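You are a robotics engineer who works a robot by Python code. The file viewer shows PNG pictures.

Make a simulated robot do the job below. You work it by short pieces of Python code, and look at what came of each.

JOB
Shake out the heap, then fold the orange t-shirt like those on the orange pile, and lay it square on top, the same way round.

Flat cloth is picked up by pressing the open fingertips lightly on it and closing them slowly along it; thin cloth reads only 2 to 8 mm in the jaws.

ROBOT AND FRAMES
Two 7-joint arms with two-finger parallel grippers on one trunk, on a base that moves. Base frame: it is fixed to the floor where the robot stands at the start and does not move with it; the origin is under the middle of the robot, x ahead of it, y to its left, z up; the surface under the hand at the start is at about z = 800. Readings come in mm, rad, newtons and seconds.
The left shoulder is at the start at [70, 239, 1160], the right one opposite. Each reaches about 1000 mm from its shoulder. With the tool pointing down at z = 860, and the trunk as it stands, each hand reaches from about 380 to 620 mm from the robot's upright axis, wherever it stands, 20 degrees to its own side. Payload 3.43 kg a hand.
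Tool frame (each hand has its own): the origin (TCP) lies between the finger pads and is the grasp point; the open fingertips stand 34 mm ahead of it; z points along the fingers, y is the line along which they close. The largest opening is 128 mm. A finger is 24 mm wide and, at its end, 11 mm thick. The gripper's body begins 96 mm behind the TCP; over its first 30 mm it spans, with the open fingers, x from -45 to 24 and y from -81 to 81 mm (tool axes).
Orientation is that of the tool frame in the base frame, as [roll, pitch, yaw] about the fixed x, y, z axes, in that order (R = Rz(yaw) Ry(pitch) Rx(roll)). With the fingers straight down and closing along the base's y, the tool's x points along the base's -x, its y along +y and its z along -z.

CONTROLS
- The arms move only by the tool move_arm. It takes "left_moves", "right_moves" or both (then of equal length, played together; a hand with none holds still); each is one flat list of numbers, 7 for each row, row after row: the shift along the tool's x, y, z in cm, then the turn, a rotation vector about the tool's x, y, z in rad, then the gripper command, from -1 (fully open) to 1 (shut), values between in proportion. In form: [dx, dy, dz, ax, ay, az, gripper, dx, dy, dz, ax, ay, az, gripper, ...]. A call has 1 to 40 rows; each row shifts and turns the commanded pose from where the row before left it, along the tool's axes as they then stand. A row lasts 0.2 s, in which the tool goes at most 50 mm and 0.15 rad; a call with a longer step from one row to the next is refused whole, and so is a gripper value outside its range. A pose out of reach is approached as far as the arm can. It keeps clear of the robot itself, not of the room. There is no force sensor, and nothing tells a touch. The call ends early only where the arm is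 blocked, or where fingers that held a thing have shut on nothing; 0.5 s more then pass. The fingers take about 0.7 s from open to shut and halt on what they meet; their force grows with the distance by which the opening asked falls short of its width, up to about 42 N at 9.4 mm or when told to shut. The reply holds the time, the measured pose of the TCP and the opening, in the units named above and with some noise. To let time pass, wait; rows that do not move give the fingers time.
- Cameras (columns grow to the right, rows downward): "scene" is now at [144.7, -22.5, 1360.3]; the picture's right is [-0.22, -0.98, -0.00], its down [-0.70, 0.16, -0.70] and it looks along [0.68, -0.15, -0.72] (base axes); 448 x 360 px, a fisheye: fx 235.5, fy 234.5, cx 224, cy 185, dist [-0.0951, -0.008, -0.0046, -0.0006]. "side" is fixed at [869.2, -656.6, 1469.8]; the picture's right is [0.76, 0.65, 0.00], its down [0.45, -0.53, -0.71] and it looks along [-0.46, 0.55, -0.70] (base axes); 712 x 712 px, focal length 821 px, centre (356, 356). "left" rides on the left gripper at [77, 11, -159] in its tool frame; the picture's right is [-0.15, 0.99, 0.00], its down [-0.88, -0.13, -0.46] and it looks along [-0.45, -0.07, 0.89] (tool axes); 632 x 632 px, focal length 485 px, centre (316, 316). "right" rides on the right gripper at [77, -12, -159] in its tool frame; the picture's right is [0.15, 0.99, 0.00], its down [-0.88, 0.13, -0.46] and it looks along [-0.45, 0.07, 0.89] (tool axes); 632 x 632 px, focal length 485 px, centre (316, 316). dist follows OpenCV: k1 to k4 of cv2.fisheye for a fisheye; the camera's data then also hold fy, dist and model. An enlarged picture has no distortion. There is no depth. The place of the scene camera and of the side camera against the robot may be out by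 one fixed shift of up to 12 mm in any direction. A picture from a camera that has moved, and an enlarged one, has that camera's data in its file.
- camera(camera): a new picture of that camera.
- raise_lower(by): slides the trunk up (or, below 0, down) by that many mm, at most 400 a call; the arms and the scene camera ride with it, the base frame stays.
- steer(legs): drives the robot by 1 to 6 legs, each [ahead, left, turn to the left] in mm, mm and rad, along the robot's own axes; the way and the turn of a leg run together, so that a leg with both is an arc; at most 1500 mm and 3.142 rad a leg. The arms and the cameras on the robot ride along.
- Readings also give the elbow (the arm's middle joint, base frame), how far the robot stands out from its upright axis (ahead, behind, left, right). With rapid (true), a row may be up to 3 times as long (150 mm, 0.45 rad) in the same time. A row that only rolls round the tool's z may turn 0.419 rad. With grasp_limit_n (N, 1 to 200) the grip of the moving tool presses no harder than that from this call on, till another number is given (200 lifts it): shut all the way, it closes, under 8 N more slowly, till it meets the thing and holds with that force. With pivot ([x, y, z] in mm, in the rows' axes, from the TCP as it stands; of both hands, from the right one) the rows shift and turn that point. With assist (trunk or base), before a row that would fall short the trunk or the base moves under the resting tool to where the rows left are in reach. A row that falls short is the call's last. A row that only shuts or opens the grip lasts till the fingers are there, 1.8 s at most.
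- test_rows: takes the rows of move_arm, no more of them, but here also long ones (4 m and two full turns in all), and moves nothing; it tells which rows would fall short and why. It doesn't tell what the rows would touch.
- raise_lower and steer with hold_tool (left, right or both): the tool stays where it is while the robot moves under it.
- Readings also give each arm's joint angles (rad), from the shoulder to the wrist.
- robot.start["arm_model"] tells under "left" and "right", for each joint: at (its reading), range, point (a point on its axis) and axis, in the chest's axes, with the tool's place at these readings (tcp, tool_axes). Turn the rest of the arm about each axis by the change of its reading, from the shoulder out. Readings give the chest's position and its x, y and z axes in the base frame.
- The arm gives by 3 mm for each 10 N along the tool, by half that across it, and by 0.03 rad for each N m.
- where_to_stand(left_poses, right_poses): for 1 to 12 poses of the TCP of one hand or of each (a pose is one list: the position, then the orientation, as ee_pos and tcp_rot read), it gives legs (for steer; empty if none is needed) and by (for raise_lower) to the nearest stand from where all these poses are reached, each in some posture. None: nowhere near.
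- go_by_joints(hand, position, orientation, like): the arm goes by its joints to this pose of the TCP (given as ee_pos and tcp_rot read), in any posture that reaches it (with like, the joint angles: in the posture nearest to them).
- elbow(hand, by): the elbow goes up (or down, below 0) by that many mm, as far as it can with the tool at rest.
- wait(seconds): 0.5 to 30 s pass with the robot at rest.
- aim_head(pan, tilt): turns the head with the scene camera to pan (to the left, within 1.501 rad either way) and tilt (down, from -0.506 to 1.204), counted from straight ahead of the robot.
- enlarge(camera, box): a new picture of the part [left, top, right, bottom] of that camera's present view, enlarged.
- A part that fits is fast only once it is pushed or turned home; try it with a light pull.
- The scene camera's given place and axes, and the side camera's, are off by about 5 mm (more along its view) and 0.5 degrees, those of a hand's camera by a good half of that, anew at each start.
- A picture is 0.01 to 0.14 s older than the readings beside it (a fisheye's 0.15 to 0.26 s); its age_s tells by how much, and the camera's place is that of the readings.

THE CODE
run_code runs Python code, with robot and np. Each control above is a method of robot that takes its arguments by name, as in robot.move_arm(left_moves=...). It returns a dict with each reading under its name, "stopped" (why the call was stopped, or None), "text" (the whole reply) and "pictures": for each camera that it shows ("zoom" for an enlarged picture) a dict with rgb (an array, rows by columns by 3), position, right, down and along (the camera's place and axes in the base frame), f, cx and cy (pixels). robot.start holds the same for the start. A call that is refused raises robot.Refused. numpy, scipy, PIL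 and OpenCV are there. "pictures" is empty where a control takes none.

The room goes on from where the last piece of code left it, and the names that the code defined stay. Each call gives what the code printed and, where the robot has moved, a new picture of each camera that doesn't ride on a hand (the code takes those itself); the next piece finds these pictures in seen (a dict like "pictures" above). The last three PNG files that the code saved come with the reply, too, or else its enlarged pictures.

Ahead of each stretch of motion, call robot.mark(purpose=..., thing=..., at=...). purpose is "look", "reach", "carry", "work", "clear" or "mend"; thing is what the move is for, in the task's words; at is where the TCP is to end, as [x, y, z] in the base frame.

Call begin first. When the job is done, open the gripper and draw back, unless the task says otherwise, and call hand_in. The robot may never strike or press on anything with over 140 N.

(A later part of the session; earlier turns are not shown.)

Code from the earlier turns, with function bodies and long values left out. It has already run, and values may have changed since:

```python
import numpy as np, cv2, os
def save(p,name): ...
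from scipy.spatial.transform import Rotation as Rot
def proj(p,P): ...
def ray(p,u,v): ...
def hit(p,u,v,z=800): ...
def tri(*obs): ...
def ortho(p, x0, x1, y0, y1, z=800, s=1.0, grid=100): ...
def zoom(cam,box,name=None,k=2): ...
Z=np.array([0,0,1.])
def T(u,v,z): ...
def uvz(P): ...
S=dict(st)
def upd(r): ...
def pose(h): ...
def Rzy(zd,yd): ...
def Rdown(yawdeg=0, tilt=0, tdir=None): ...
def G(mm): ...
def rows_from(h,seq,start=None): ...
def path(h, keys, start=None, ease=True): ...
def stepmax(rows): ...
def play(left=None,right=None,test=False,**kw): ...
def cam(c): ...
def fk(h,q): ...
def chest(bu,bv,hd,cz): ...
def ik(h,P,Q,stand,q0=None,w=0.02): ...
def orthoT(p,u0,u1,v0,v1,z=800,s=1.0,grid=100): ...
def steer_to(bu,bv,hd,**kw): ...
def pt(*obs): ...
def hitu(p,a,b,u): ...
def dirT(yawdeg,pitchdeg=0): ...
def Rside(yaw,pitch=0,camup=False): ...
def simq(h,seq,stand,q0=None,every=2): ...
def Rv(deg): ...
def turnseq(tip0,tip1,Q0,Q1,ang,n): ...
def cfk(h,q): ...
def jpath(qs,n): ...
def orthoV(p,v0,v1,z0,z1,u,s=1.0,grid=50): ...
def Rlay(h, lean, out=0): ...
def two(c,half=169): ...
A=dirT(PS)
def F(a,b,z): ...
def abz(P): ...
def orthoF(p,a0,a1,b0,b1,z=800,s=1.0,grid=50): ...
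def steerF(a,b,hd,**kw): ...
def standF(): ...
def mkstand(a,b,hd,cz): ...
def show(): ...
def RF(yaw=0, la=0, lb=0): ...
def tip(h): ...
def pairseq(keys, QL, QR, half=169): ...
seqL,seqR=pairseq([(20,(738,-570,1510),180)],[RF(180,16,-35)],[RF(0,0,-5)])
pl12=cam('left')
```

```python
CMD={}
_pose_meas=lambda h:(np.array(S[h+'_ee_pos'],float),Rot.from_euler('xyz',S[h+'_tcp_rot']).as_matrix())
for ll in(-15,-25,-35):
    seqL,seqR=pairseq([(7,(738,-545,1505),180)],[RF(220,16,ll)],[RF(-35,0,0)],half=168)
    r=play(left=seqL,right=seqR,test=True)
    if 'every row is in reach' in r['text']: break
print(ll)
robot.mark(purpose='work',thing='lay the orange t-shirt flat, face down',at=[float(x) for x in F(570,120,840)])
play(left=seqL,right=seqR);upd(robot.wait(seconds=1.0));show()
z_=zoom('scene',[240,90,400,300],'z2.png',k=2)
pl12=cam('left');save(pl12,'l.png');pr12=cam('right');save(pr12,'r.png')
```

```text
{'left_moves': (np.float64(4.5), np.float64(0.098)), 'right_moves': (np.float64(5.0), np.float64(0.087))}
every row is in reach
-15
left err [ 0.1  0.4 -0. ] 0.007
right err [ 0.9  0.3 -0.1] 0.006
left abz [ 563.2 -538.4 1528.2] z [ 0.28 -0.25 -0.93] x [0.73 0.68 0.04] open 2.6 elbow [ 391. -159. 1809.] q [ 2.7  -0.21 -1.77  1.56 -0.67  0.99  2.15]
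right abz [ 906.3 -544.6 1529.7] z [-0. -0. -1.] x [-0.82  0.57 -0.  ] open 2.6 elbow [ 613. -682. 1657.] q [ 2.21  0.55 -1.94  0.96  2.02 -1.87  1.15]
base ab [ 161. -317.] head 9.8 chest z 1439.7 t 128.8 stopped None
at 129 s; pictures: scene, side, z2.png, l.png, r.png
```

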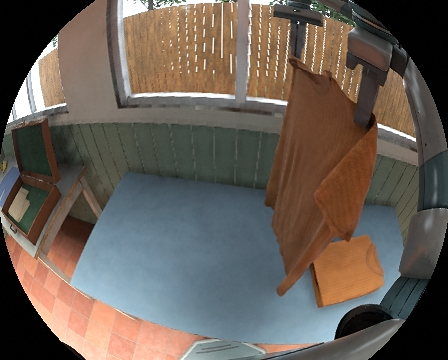

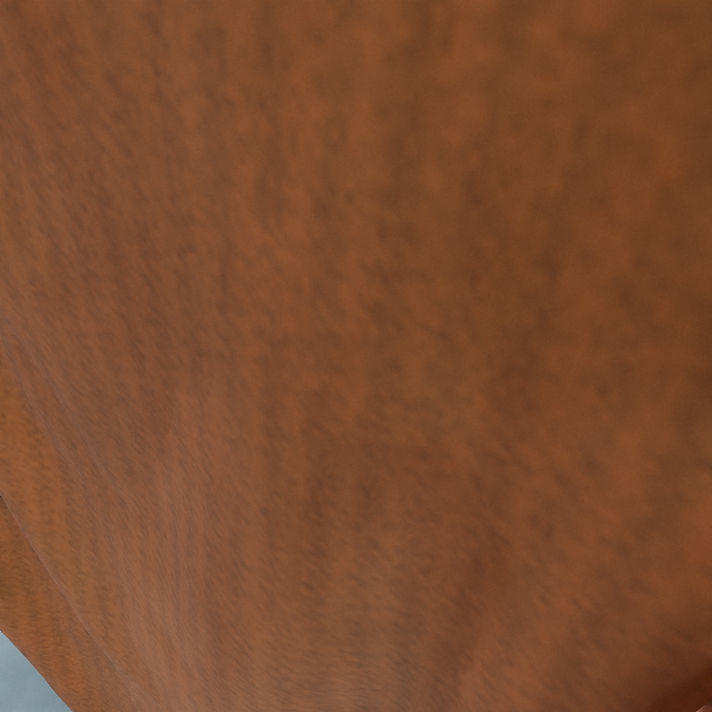

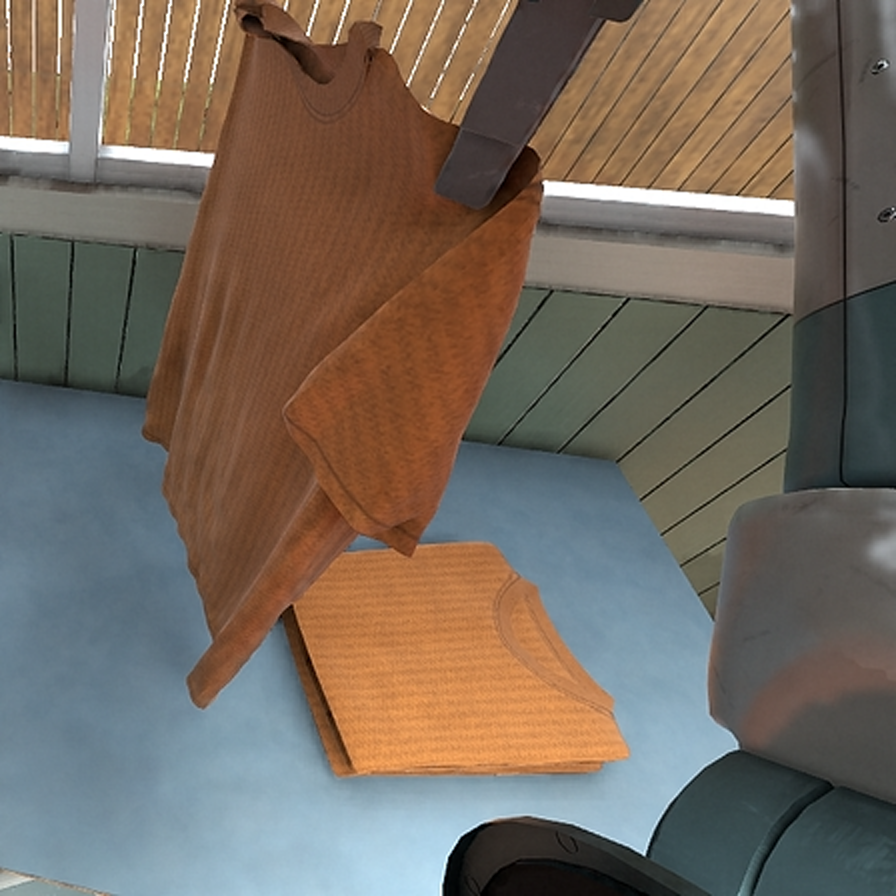

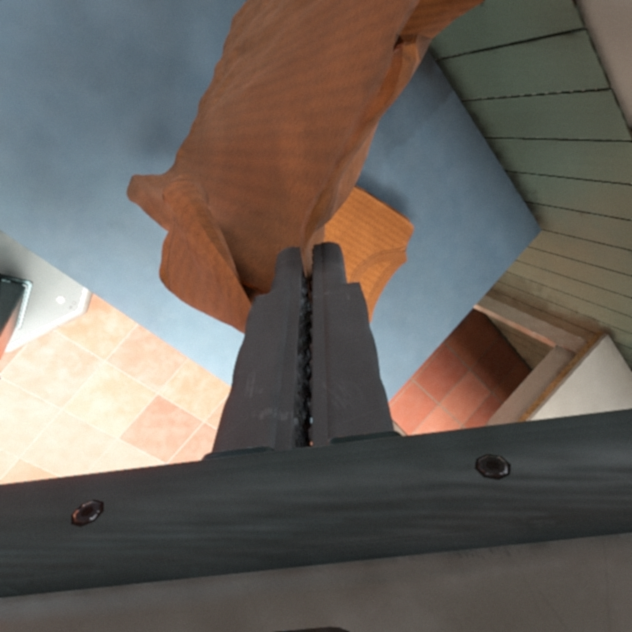

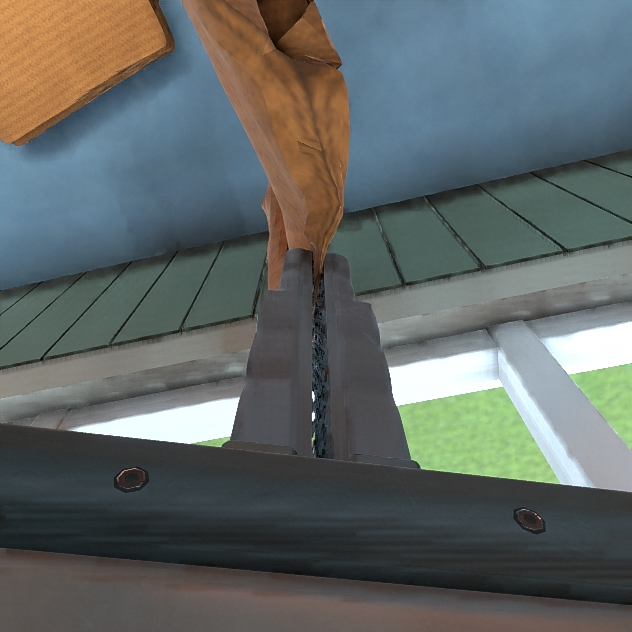

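```python
seqL,seqR=pairseq([(4,(738,-545,1432),180),(8,(745,-385,1400),180)],[RF(220,16,-15),RF(215,16,-10)],[RF(-35,0,0),RF(-30,5,-5)],half=168)
r=play(left=seqL,right=seqR,test=True)
if 'every row is in reach' in r['text']:
    play(left=seqL,right=seqR);show()
    pl12=cam('left');save(pl12,'l.png')
    z_=zoom('scene',[160,90,360,310],'z2.png',k=2)
```

```text
{'left_moves': (np.float64(28.2), np.float64(0.017)), 'right_moves': (np.float64(28.8), np.float64(0.019))}
every row is in reach
left err [-0.6  0.6  0.5] 0.007
right err [0.7 0.4 0.2] 0.003
left abz [ 569.4 -380.3 1424.2] z [ 0.27 -0.16 -0.95] x [0.79 0.61 0.12] open 2.6 elbow [ 397.  -64. 1815.] q [ 2.67  0.   -1.97  2.04 -0.85  0.76  2.13]
right abz [ 911.5 -382.4 1425. ] z [ 0.09 -0.08 -0.99] x [-0.86  0.49 -0.12] open 2.6 elbow [ 649. -604. 1631.] q [ 2.08  0.37 -1.94  1.16  1.95 -1.62  1.4 ]
base ab [ 161. -317.] head 9.8 chest z 1438.5 t 132.3 stopped None
at 134 s; pictures: scene, side, l.png, z2.png
```

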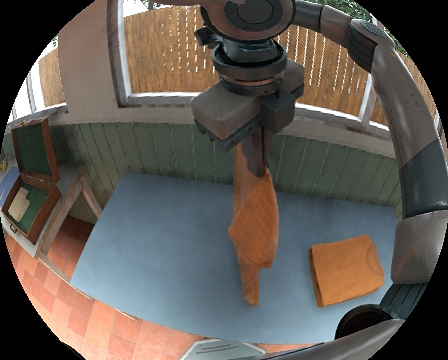

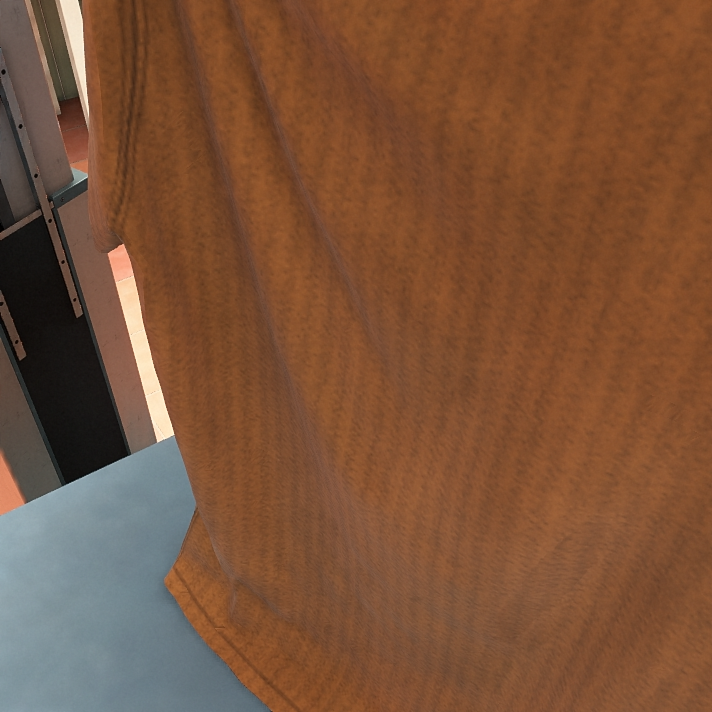

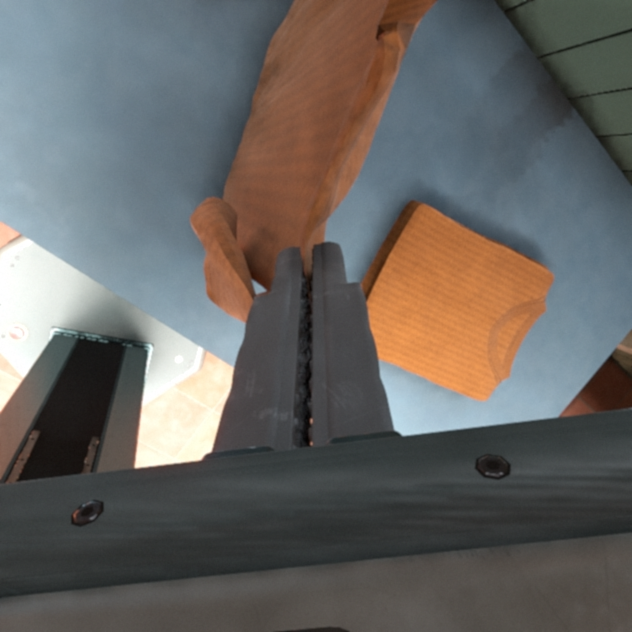

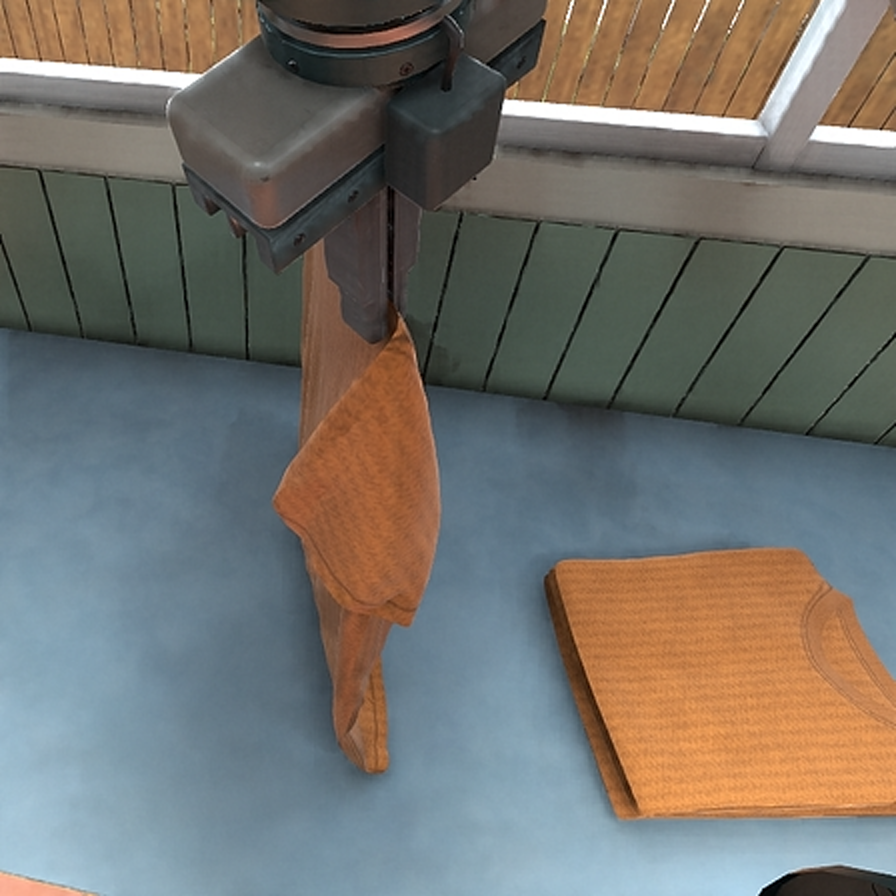

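```python
sd5=seen['side'];print('hem corner',abz(hit(sd5,165,580,803)).round(0))
upd(robot.raise_lower(by=-150))
r=steerF(161,-67,10);show()
z_=zoom('scene',[160,130,380,330],'z2.png',k=2)
```

```text
hem corner [ 506. -448.  803.]
left abz [ 570.2 -130.  1274.8] z [ 0.27 -0.16 -0.95] x [0.78 0.61 0.12] open 2.6 elbow [ 397.  183. 1666.] q [ 2.67  0.   -1.97  2.04 -0.85  0.75  2.13]
right abz [ 912.2 -130.8 1275.1] z [ 0.09 -0.09 -0.99] x [-0.86  0.49 -0.12] open 2.6 elbow [ 652. -355. 1481.] q [ 2.08  0.36 -1.93  1.16  1.94 -1.63  1.4 ]
base ab [161. -70.] head 9.9 chest z 1289.1 t 141.6 stopped None
at 142 s; pictures: scene, side, z2.png
```

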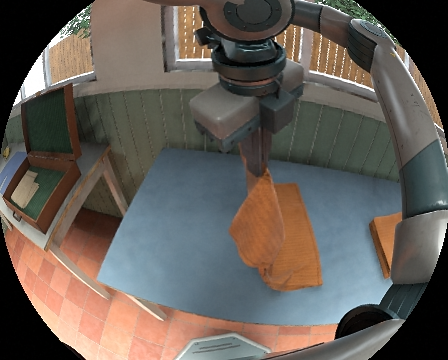

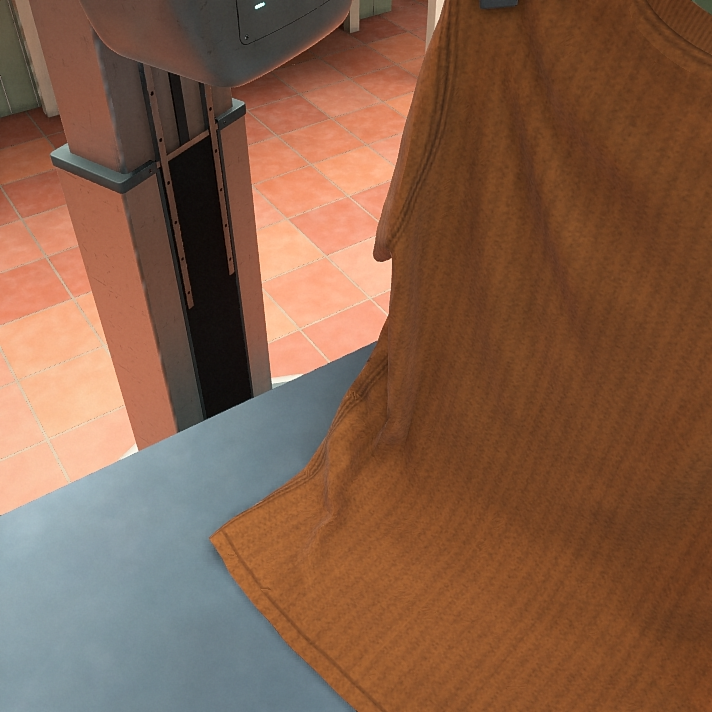

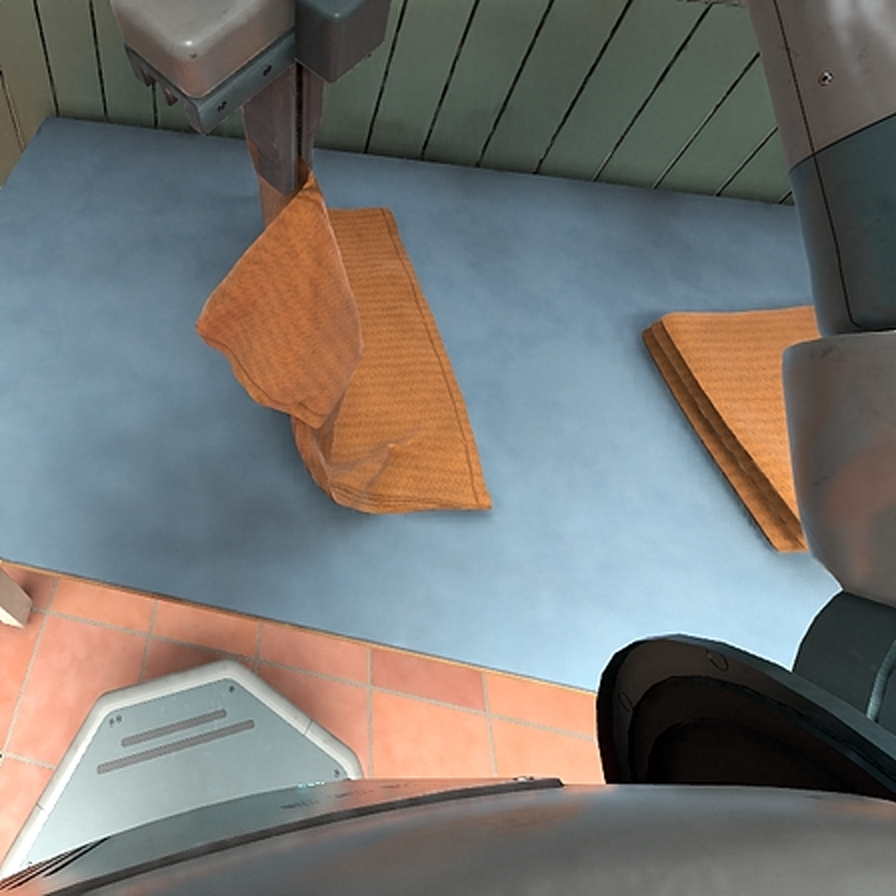

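```python
sd5=seen['side'];print('hem corner',abz(hit(sd5,210,538,803)).round(0))
seqL,seqR=pairseq([(7,(743,-122,1085),180)],[RF(205,8,-20)],[RF(-20,12,-12)],half=168)
r=play(left=seqL,right=seqR,test=True)
if 'every row is in reach' in r['text']:
    play(left=seqL,right=seqR)
    r=steerF(161,125,10);show()
    z_=zoom('scene',[160,130,400,330],'z2.png',k=2)
    seqL,seqR=pairseq([(5,(743,175,950),180),(6,(743,240,826),180)],[RF(195,0,-30),RF(185,0,-42)],[RF(-10,18,-20),RF(0,22,-25)],half=168)
    r=play(left=seqL,right=seqR,test=True)
```

```text
hem corner [ 501. -392.  803.]
{'left_moves': (np.float64(32.6), np.float64(0.038)), 'right_moves': (np.float64(32.5), np.float64(0.036))}
every row is in reach
left err [ 0.  -2.3  0.5] 0.004
right err [-1.1 -2.2  0.3] 0.004
left abz [ 572.    81.5 1108.6] z [ 0.14 -0.34 -0.93] x [ 0.9   0.44 -0.02] open 2.6 elbow [ 466.  329. 1615.] q [ 2.51 -0.16 -2.33  2.22 -1.25  0.13  2.22]
right abz [ 904.9   78.4 1108.7] z [ 0.21 -0.2  -0.96] x [-0.92  0.29 -0.26] open 2.6 elbow [ 677. -154. 1418.] q [ 1.93  0.36 -2.05  1.44  1.67 -1.39  1.5 ]
base ab [162. 125.] head 9.8 chest z 1288.5 t 150.9 stopped None
{'left_moves': (np.float64(41.6), np.float64(0.055)), 'right_moves': (np.float64(41.2), np.float64(0.054))}
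every row is in reach
at 153 s; pictures: scene, side, z2.png
```

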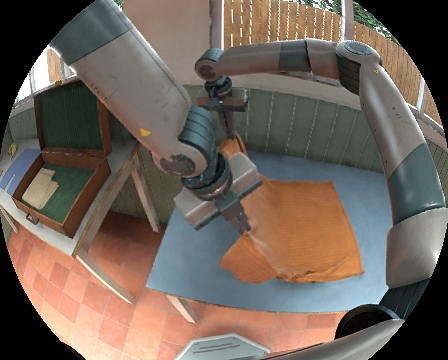

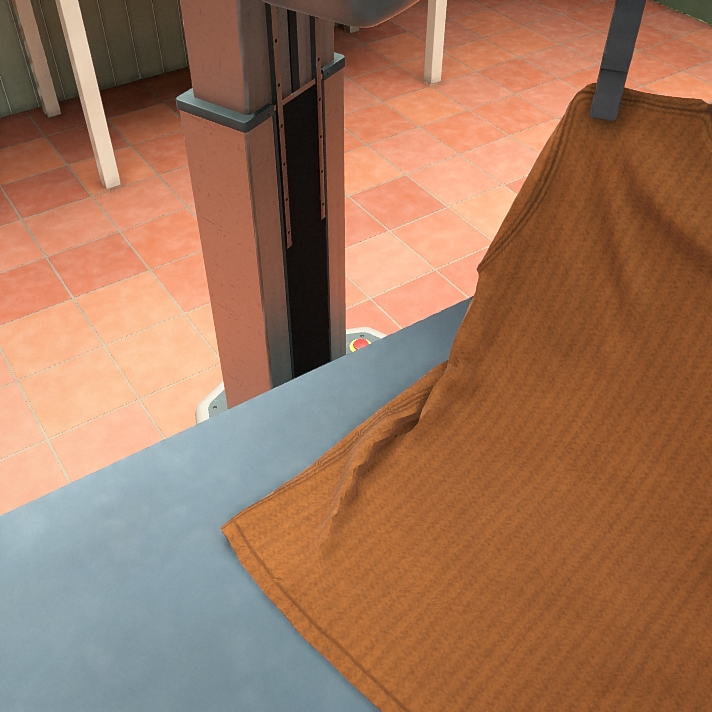

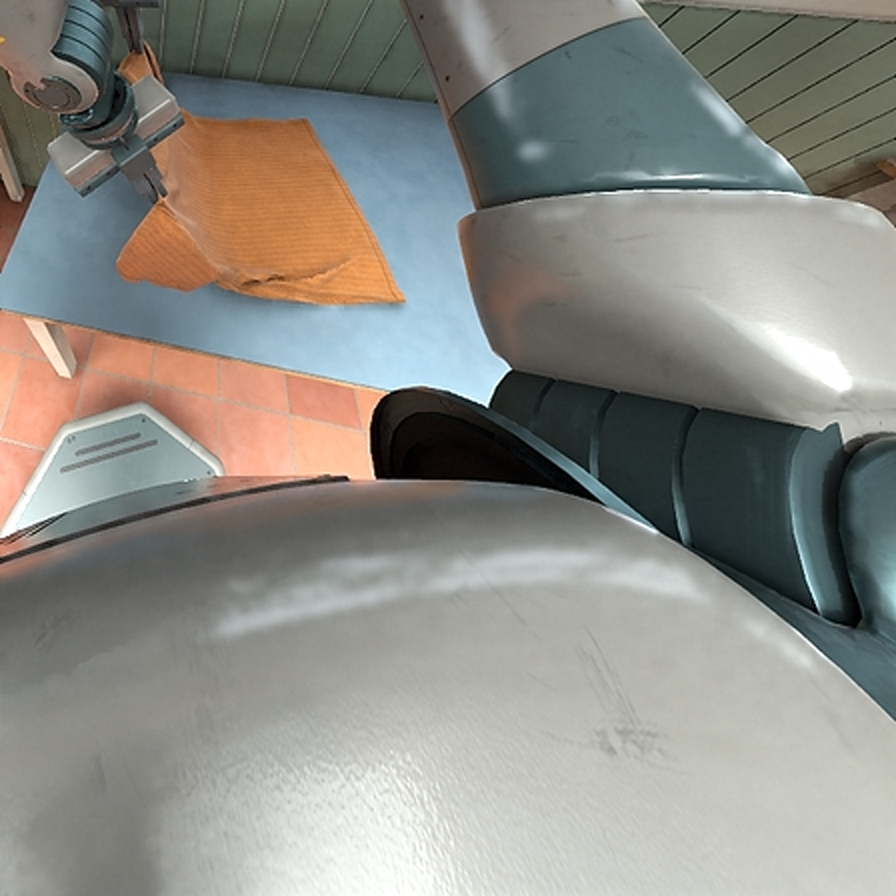

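```python
seqL,seqR=pairseq([(6,(743,172,960),180),(7,(743,245,826),180)],[RF(195,0,-30),RF(185,0,-42)],[RF(-10,18,-20),RF(0,22,-25)],half=168)
play(left=seqL,right=seqR);show()
z_=zoom('scene',[110,140,290,320],'z2.png',k=2)
pl12=cam('left');save(pl12,'l.png');pr12=cam('right');save(pr12,'r.png')
```

```text
left err [ 0.8 -1.7 -0.6] 0.008
right err [-0.7  0.7  0.9] 0.004
left abz [575.9 260.1 844. ] z [ 0.01 -0.67 -0.75] x [ 1.    0.07 -0.06] open 2.6 elbow [ 537.  625. 1286.] q [ 1.63  0.5  -2.55  2.03  0.52  0.01 -0.93]
right abz [900.9 255.4 847.9] z [ 0.38 -0.39 -0.84] x [-0.93 -0.16 -0.34] open 2.6 elbow [ 648.   85. 1196.] q [ 1.39 -0.22 -2.12  0.75  1.28 -1.35  1.23]
base ab [162. 125.] head 9.8 chest z 1288.0 t 159.2 stopped None
at 159 s; pictures: scene, side, z2.png, l.png, r.png
```

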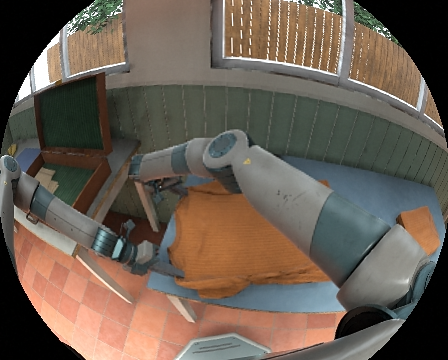

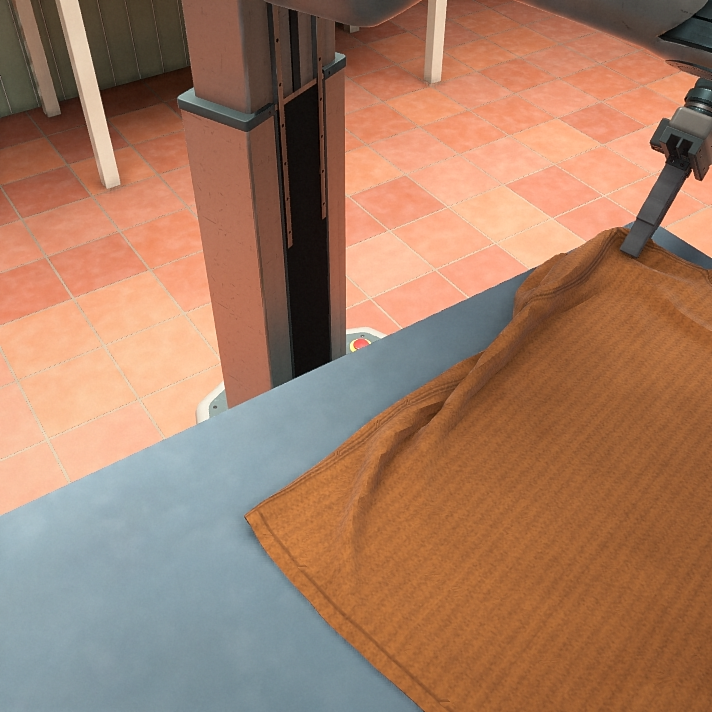

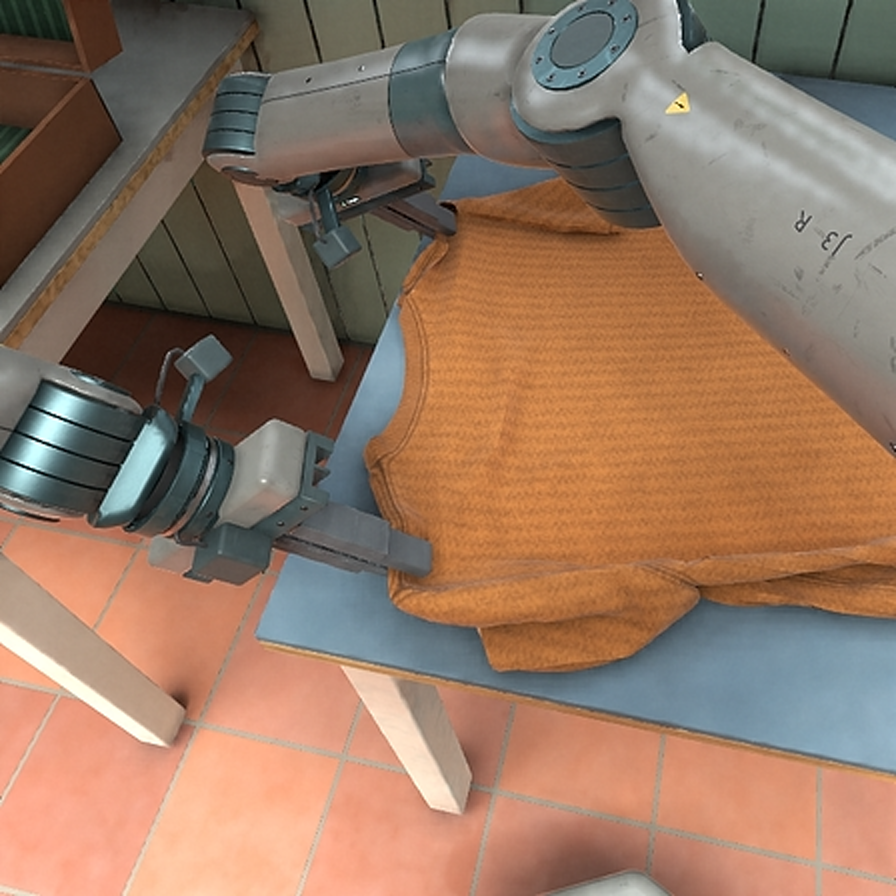

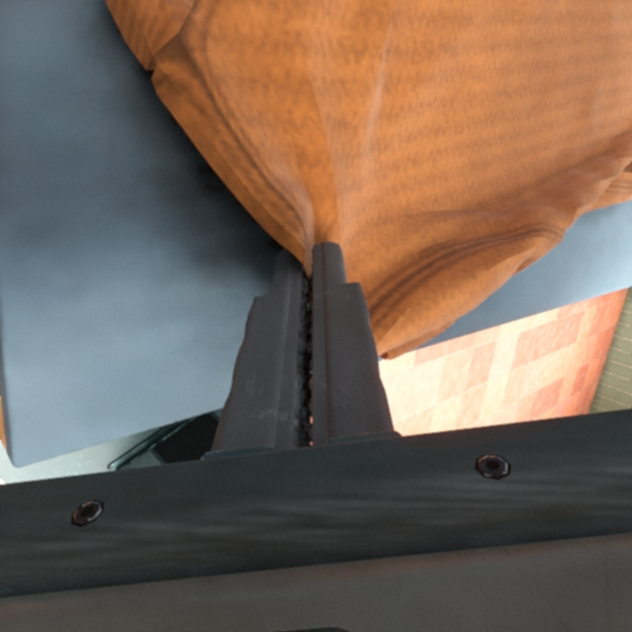

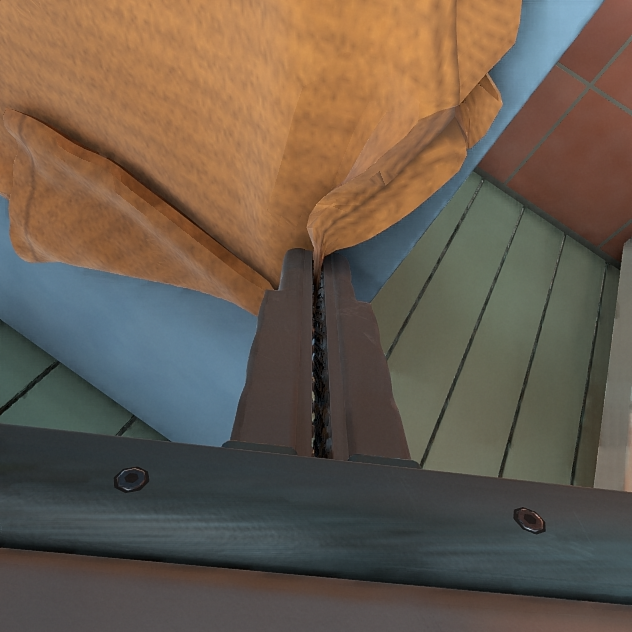

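```python
pL,QL_=pose('left');pR,QR_=pose('right')
robot.mark(purpose='clear',thing='orange t-shirt',at=[float(x) for x in F(560,400,1060)])
seqL=path('left',[(2,pL+5*Z,QL_,G(28)),(3,pL+5*Z-70*QL_[:,2],QL_,G(34)),(15,F(540,460,1080),RF(100,0,-10),G(60))])
seqR=path('right',[(2,pR+4*Z,QR_,G(28)),(3,pR+4*Z-70*QR_[:,2]-10*A,QR_,G(34)),(15,F(640,-130,1080),RF(-75,0,0),G(60))])
r=play(left=seqL,right=seqR,test=True)
simq('left',seqL,standF(),every=4);simq('right',seqR,standF(),every=4)
```

```text
{'left_moves': (np.float64(28.7), np.float64(0.105)), 'right_moves': (np.float64(42.8), np.float64(0.099))}
every row is in reach
l 0 [ 1.44  0.66 -2.23  2.    1.62 -0.29 -2.14] 0.0 0.0 [ 316.  769. 1224.]
l 4 [ 1.51  0.83 -2.16  2.08  1.81 -0.43 -2.34] 0.0 0.0 [ 259.  802. 1253.]
l 8 [ 1.66  0.92 -2.09  2.12  1.91 -0.75 -2.74] 0.0 0.0 [ 223.  817. 1297.]
l 12 [ 1.24  1.03 -1.32  2.17  1.76 -1.36 -2.95] 0.0 0.0 [ 171.  824. 1216.]
l 16 [ 0.93  0.84 -0.69  2.31  1.65 -1.96 -2.95] 21.1 0.16 [ 208.  790. 1129.]
l 19 [ 1.16  0.86 -0.92  2.46  1.61 -1.96 -2.95] 40.1 0.29 [ 232.  801. 1187.]
r 0 [ 1.37 -0.23 -2.12  0.68  1.29 -1.34  1.18] 0.0 0.0 [ 599.  241. 1190.]
r 4 [ 1.49 -0.21 -2.08  0.91  1.32 -1.45  1.31] 0.0 0.0 [ 612.  239. 1242.]
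r 8 [ 1.63  0.03 -1.96  1.38  1.45 -1.56  1.83] 0.0 0.0 [ 669.  155. 1302.]
r 12 [ 1.73  0.42 -1.89  1.9   1.54 -1.56  2.3 ] 0.0 0.0 [ 708.   -9. 1347.]
r 16 [ 1.82  0.88 -1.86  2.24  1.61 -1.52  2.54] 0.0 0.0 [ 671. -203. 1356.]
r 19 [ 1.87  1.18 -1.84  2.32  1.66 -1.5   2.6 ] 0.0 0.0 [ 605. -311. 1338.]
at 159 s; pictures: scene, side
```

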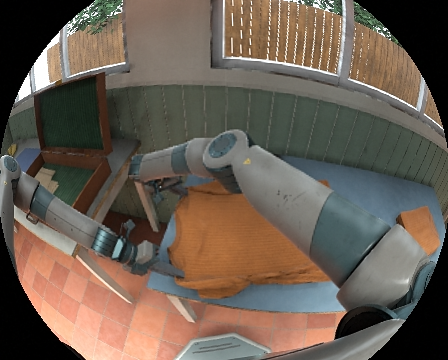

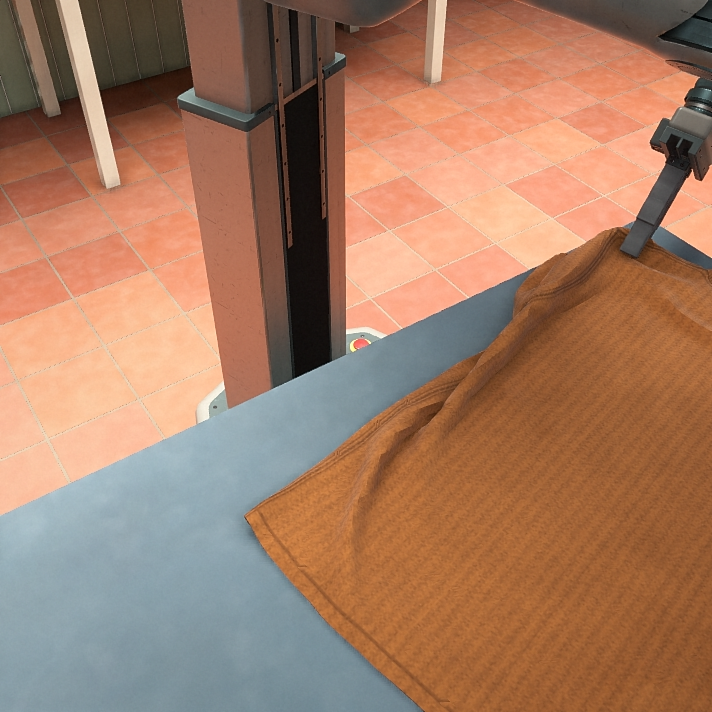

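```python
play(left=seqL,right=seqR);show()
robot.mark(purpose='reach',thing='near sleeve and hem corner of the orange t-shirt',at=[float(x) for x in F(490,150,900)])
r=steerF(95,-70,0);show()
s6=seen['scene'];sd6=seen['side']
pf=zoom('scene',[60,130,340,330],'z2.png',k=2)
save(orthoF(s6,350,1150,-500,400,z=805,s=1.1),'o1.png')
```

```text
left err [ 0.9  0.7 -0.4] 0.004
right err [-0.1 -1.9  0.6] 0.006
left abz [ 540.9  460.7 1079.6] z [-0.   -0.17 -0.98] x [ 0.17 -0.97  0.17] open 60.5 elbow [ 337.  762. 1394.] q [ 2.11  1.05 -2.16  2.33 -1.36  1.17 -0.42]
right abz [ 639.9 -131.9 1080.6] z [-0.  0. -1.] x [-0.26  0.97  0.  ] open 59.5 elbow [ 517. -449. 1329.] q [ 1.82  1.19 -1.77  2.34  1.66 -1.53  2.62]
base ab [162. 125.] head 9.8 chest z 1288.6 t 165.0 stopped None
left abz [ 525.2  194.9 1078.8] z [-0.03 -0.17 -0.98] x [ 0.   -0.99  0.17] open 60.5 elbow [ 376.  527. 1394.] q [ 2.11  1.05 -2.16  2.33 -1.36  1.17 -0.42]
right abz [ 521.5 -405.7 1080.6] z [-0.  0. -1.] x [-0.09  1.    0.  ] open 59.5 elbow [ 346. -698. 1329.] q [ 1.82  1.19 -1.77  2.34  1.66 -1.53  2.62]
base ab [ 90. -74.] head -0.4 chest z 1288.5 t 167.4 stopped None
at 167 s; pictures: scene, side, z2.png, o1.png
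```

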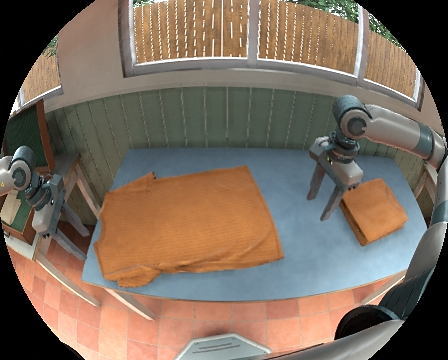

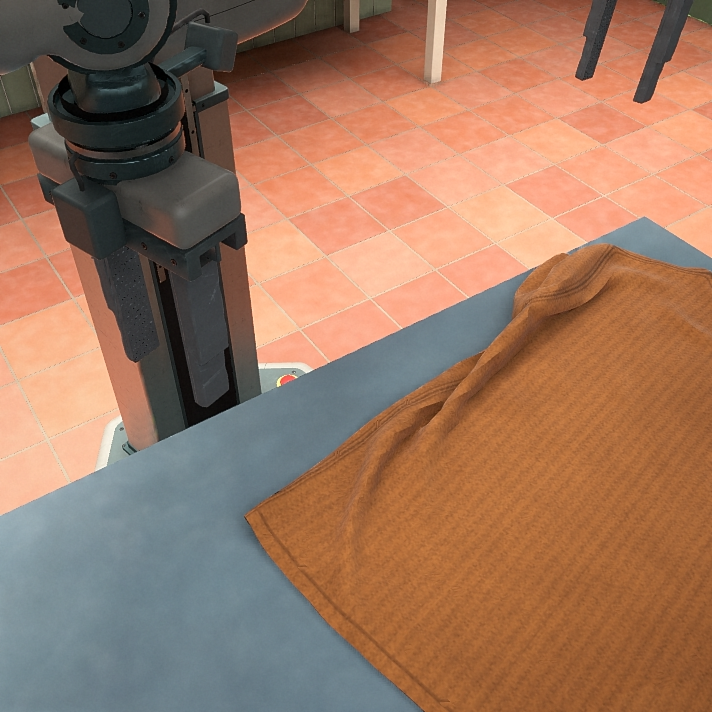

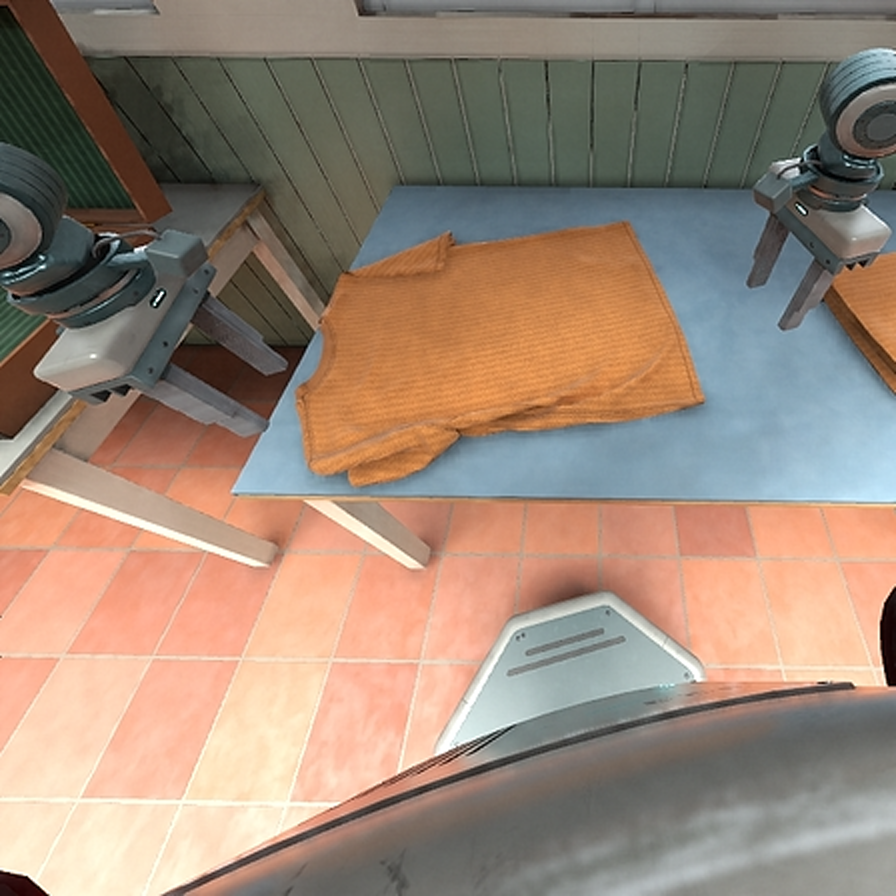

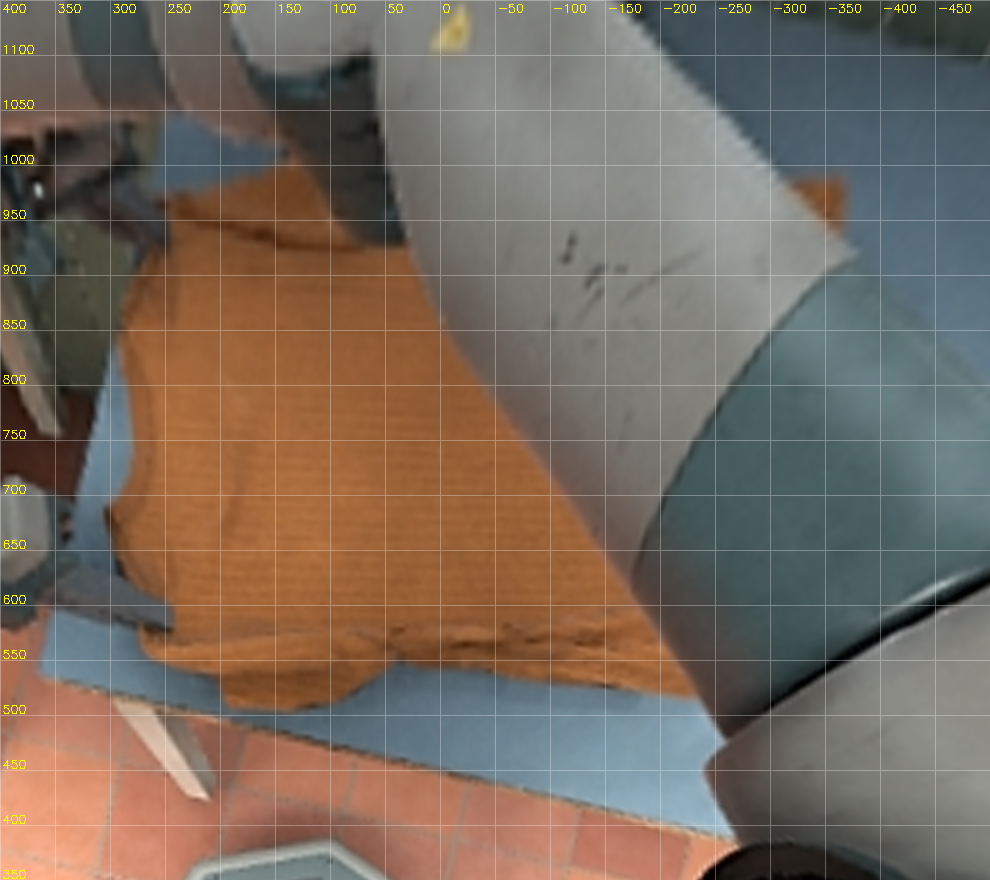

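```python
def mosaic(a0,a1,b0,b1,z=805,s=1.2,grid=50,c='scene',na=2,nb=3):
    p=cam(c);H,W=p['rgb'].shape[:2];out=orthoF(p,a0,a1,b0,b1,z,s,0)
    ea=np.linspace(a1,a0,na+1);eb=np.linspace(b1,b0,nb+1)
    for i in range(na):
        for j in range(nb):
            P=np.array([F(a,b,z) for a in np.linspace(ea[i],ea[i+1],4) for b in np.linspace(eb[j],eb[j+1],4)]);uv=proj(p,P)
            if np.isnan(uv).any(): continue
            lo=np.maximum(uv.min(0)-3,0);hi=np.minimum(uv.max(0)+3,[W,H])
            if (hi-lo).min()<10: continue
            try: zp=zoom(c,[int(lo[0]),int(lo[1]),int(np.ceil(hi[0])),int(np.ceil(hi[1]))])
            except Exception as e: print(e);continue
            o=orthoF(zp,a0,a1,b0,b1,z,s,0)
            r0,r1=int((a1-ea[i])*s),int((a1-ea[i+1])*s)+1;c0,c1=int((b1-eb[j])*s),int((b1-eb[j+1])*s)+1
            t=o[r0:r1,c0:c1];m=t.sum(2)>0;m=cv2.erode(m.astype(np.uint8),np.ones((5,5)))>0
            out[r0:r1,c0:c1][m]=t[m]
    im=out
    if grid:
        ov=im.copy()
        for x in range(int(np.ceil(a0/grid))*grid,int(a1)+1,grid):
            r=int(round((a1-x)*s));cv2.line(ov,(0,r),(im.shape[1],r),(255,255,255),1)
        for y in range(int(np.ceil(b0/grid))*grid,int(b1)+1,grid):
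            cc=int(round((b1-y)*s));cv2.line(ov,(cc,0),(cc,im.shape[0]),(255,255,255),1)
        im=cv2.addWeighted(ov,0.22,im,0.78,0)
        for x in range(int(np.ceil(a0/grid))*grid,int(a1)+1,grid): cv2.putText(im,str(x),(2,int((a1-x)*s)-2),0,0.4,(255,255,0),1)
        for y in range(int(np.ceil(b0/grid))*grid,int(b1)+1,grid): cv2.putText(im,str(y),(int((b1-y)*s)+2,12),0,0.4,(255,255,0),1)
    return im
save(mosaic(440,1080,-430,370,s=1.4),'o1.png')
pn=zoom('scene',[95,240,185,300],'z1.png',k=2)
pn2=zoom('side',[440,220,660,440],'z2.png',k=1.3)
```

```text
at 167 s; pictures: o1.png, z1.png, z2.png
```

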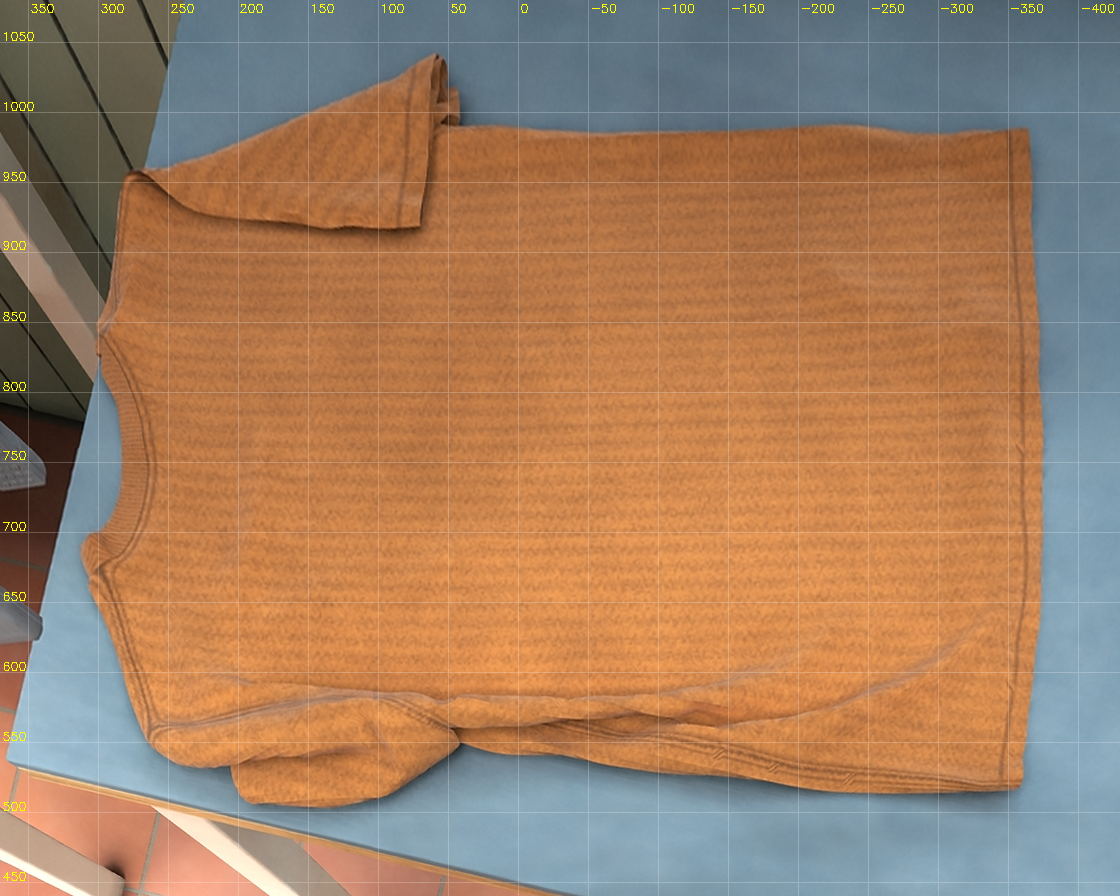

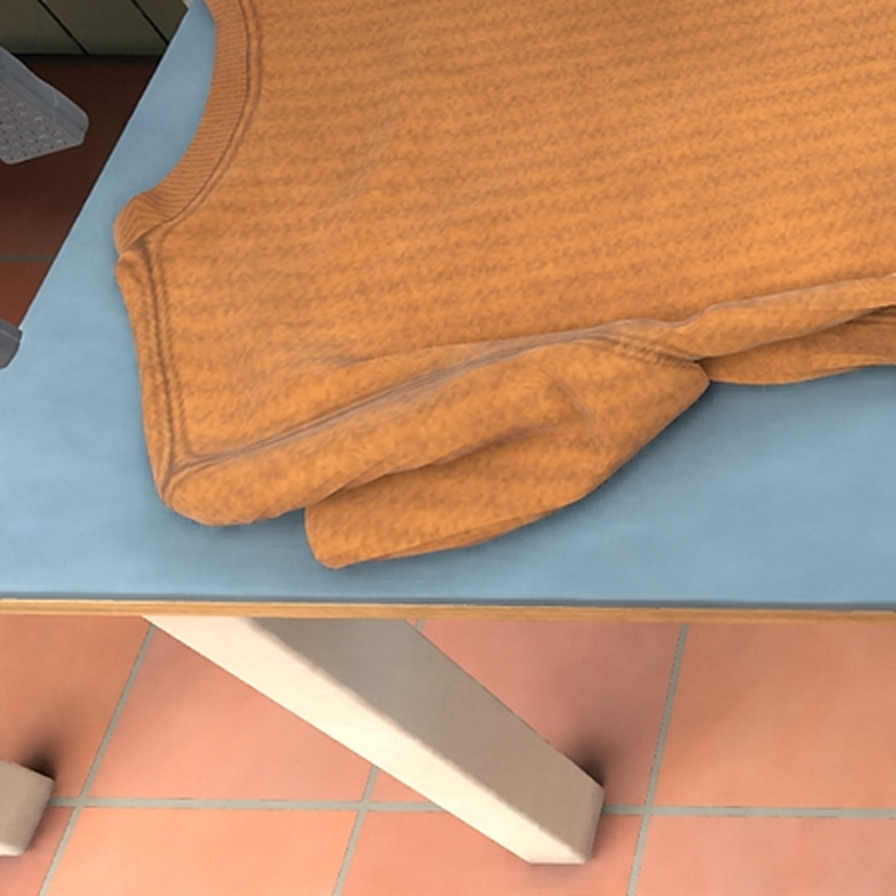

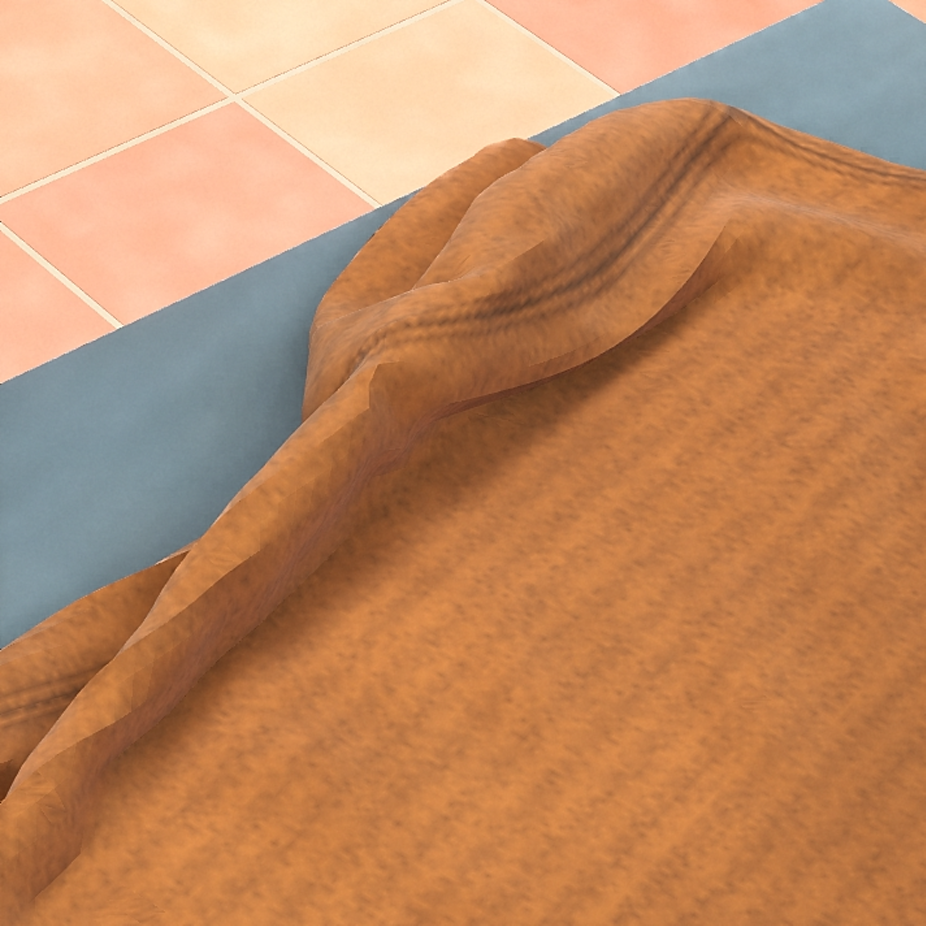

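```python
RL=RF(90);RR_=RF(-90)
robot.mark(purpose='reach',thing='near sleeve and hem corner of the orange t-shirt',at=[float(x) for x in F(511,165,836)])
seqL=path('left',[(7,F(511,168,885),RL,G(36))]);seqR=path('right',[(7,F(530,-338,880),RR_,G(46))])
play(left=seqL,right=seqR);show()
l1=cam('left');r1=cam('right');save(l1,'l.png');save(r1,'r.png')
o1=orthoF(l1,440,620,60,300,z=812,s=3,grid=20);o2=orthoF(r1,450,630,-420,-240,z=803,s=3,grid=20)
save(np.hstack([o1,o2]),'o1.png')
```

```text
left err [ 0.6 -1.3  0.4] 0.004
right err [-0.6 -0.2 -0.1] 0.005
left abz [511.7 166.7 885.4] z [ 0.  0. -1.] x [ 0. -1.  0.] open 35.5 elbow [ 471.  468. 1273.] q [ 1.58  0.84 -2.15  2.3  -1.98  1.15 -0.02]
right abz [ 529.4 -338.2  879.9] z [ 0.  0. -1.] x [-0.  1.  0.] open 47.7 elbow [ 432. -642. 1234.] q [ 1.42  0.95 -1.93  2.24  1.18 -1.25  2.94]
base ab [ 90. -74.] head -0.4 chest z 1287.2 t 170.1 stopped None
at 170 s; pictures: scene, side, l.png, r.png, o1.png
```

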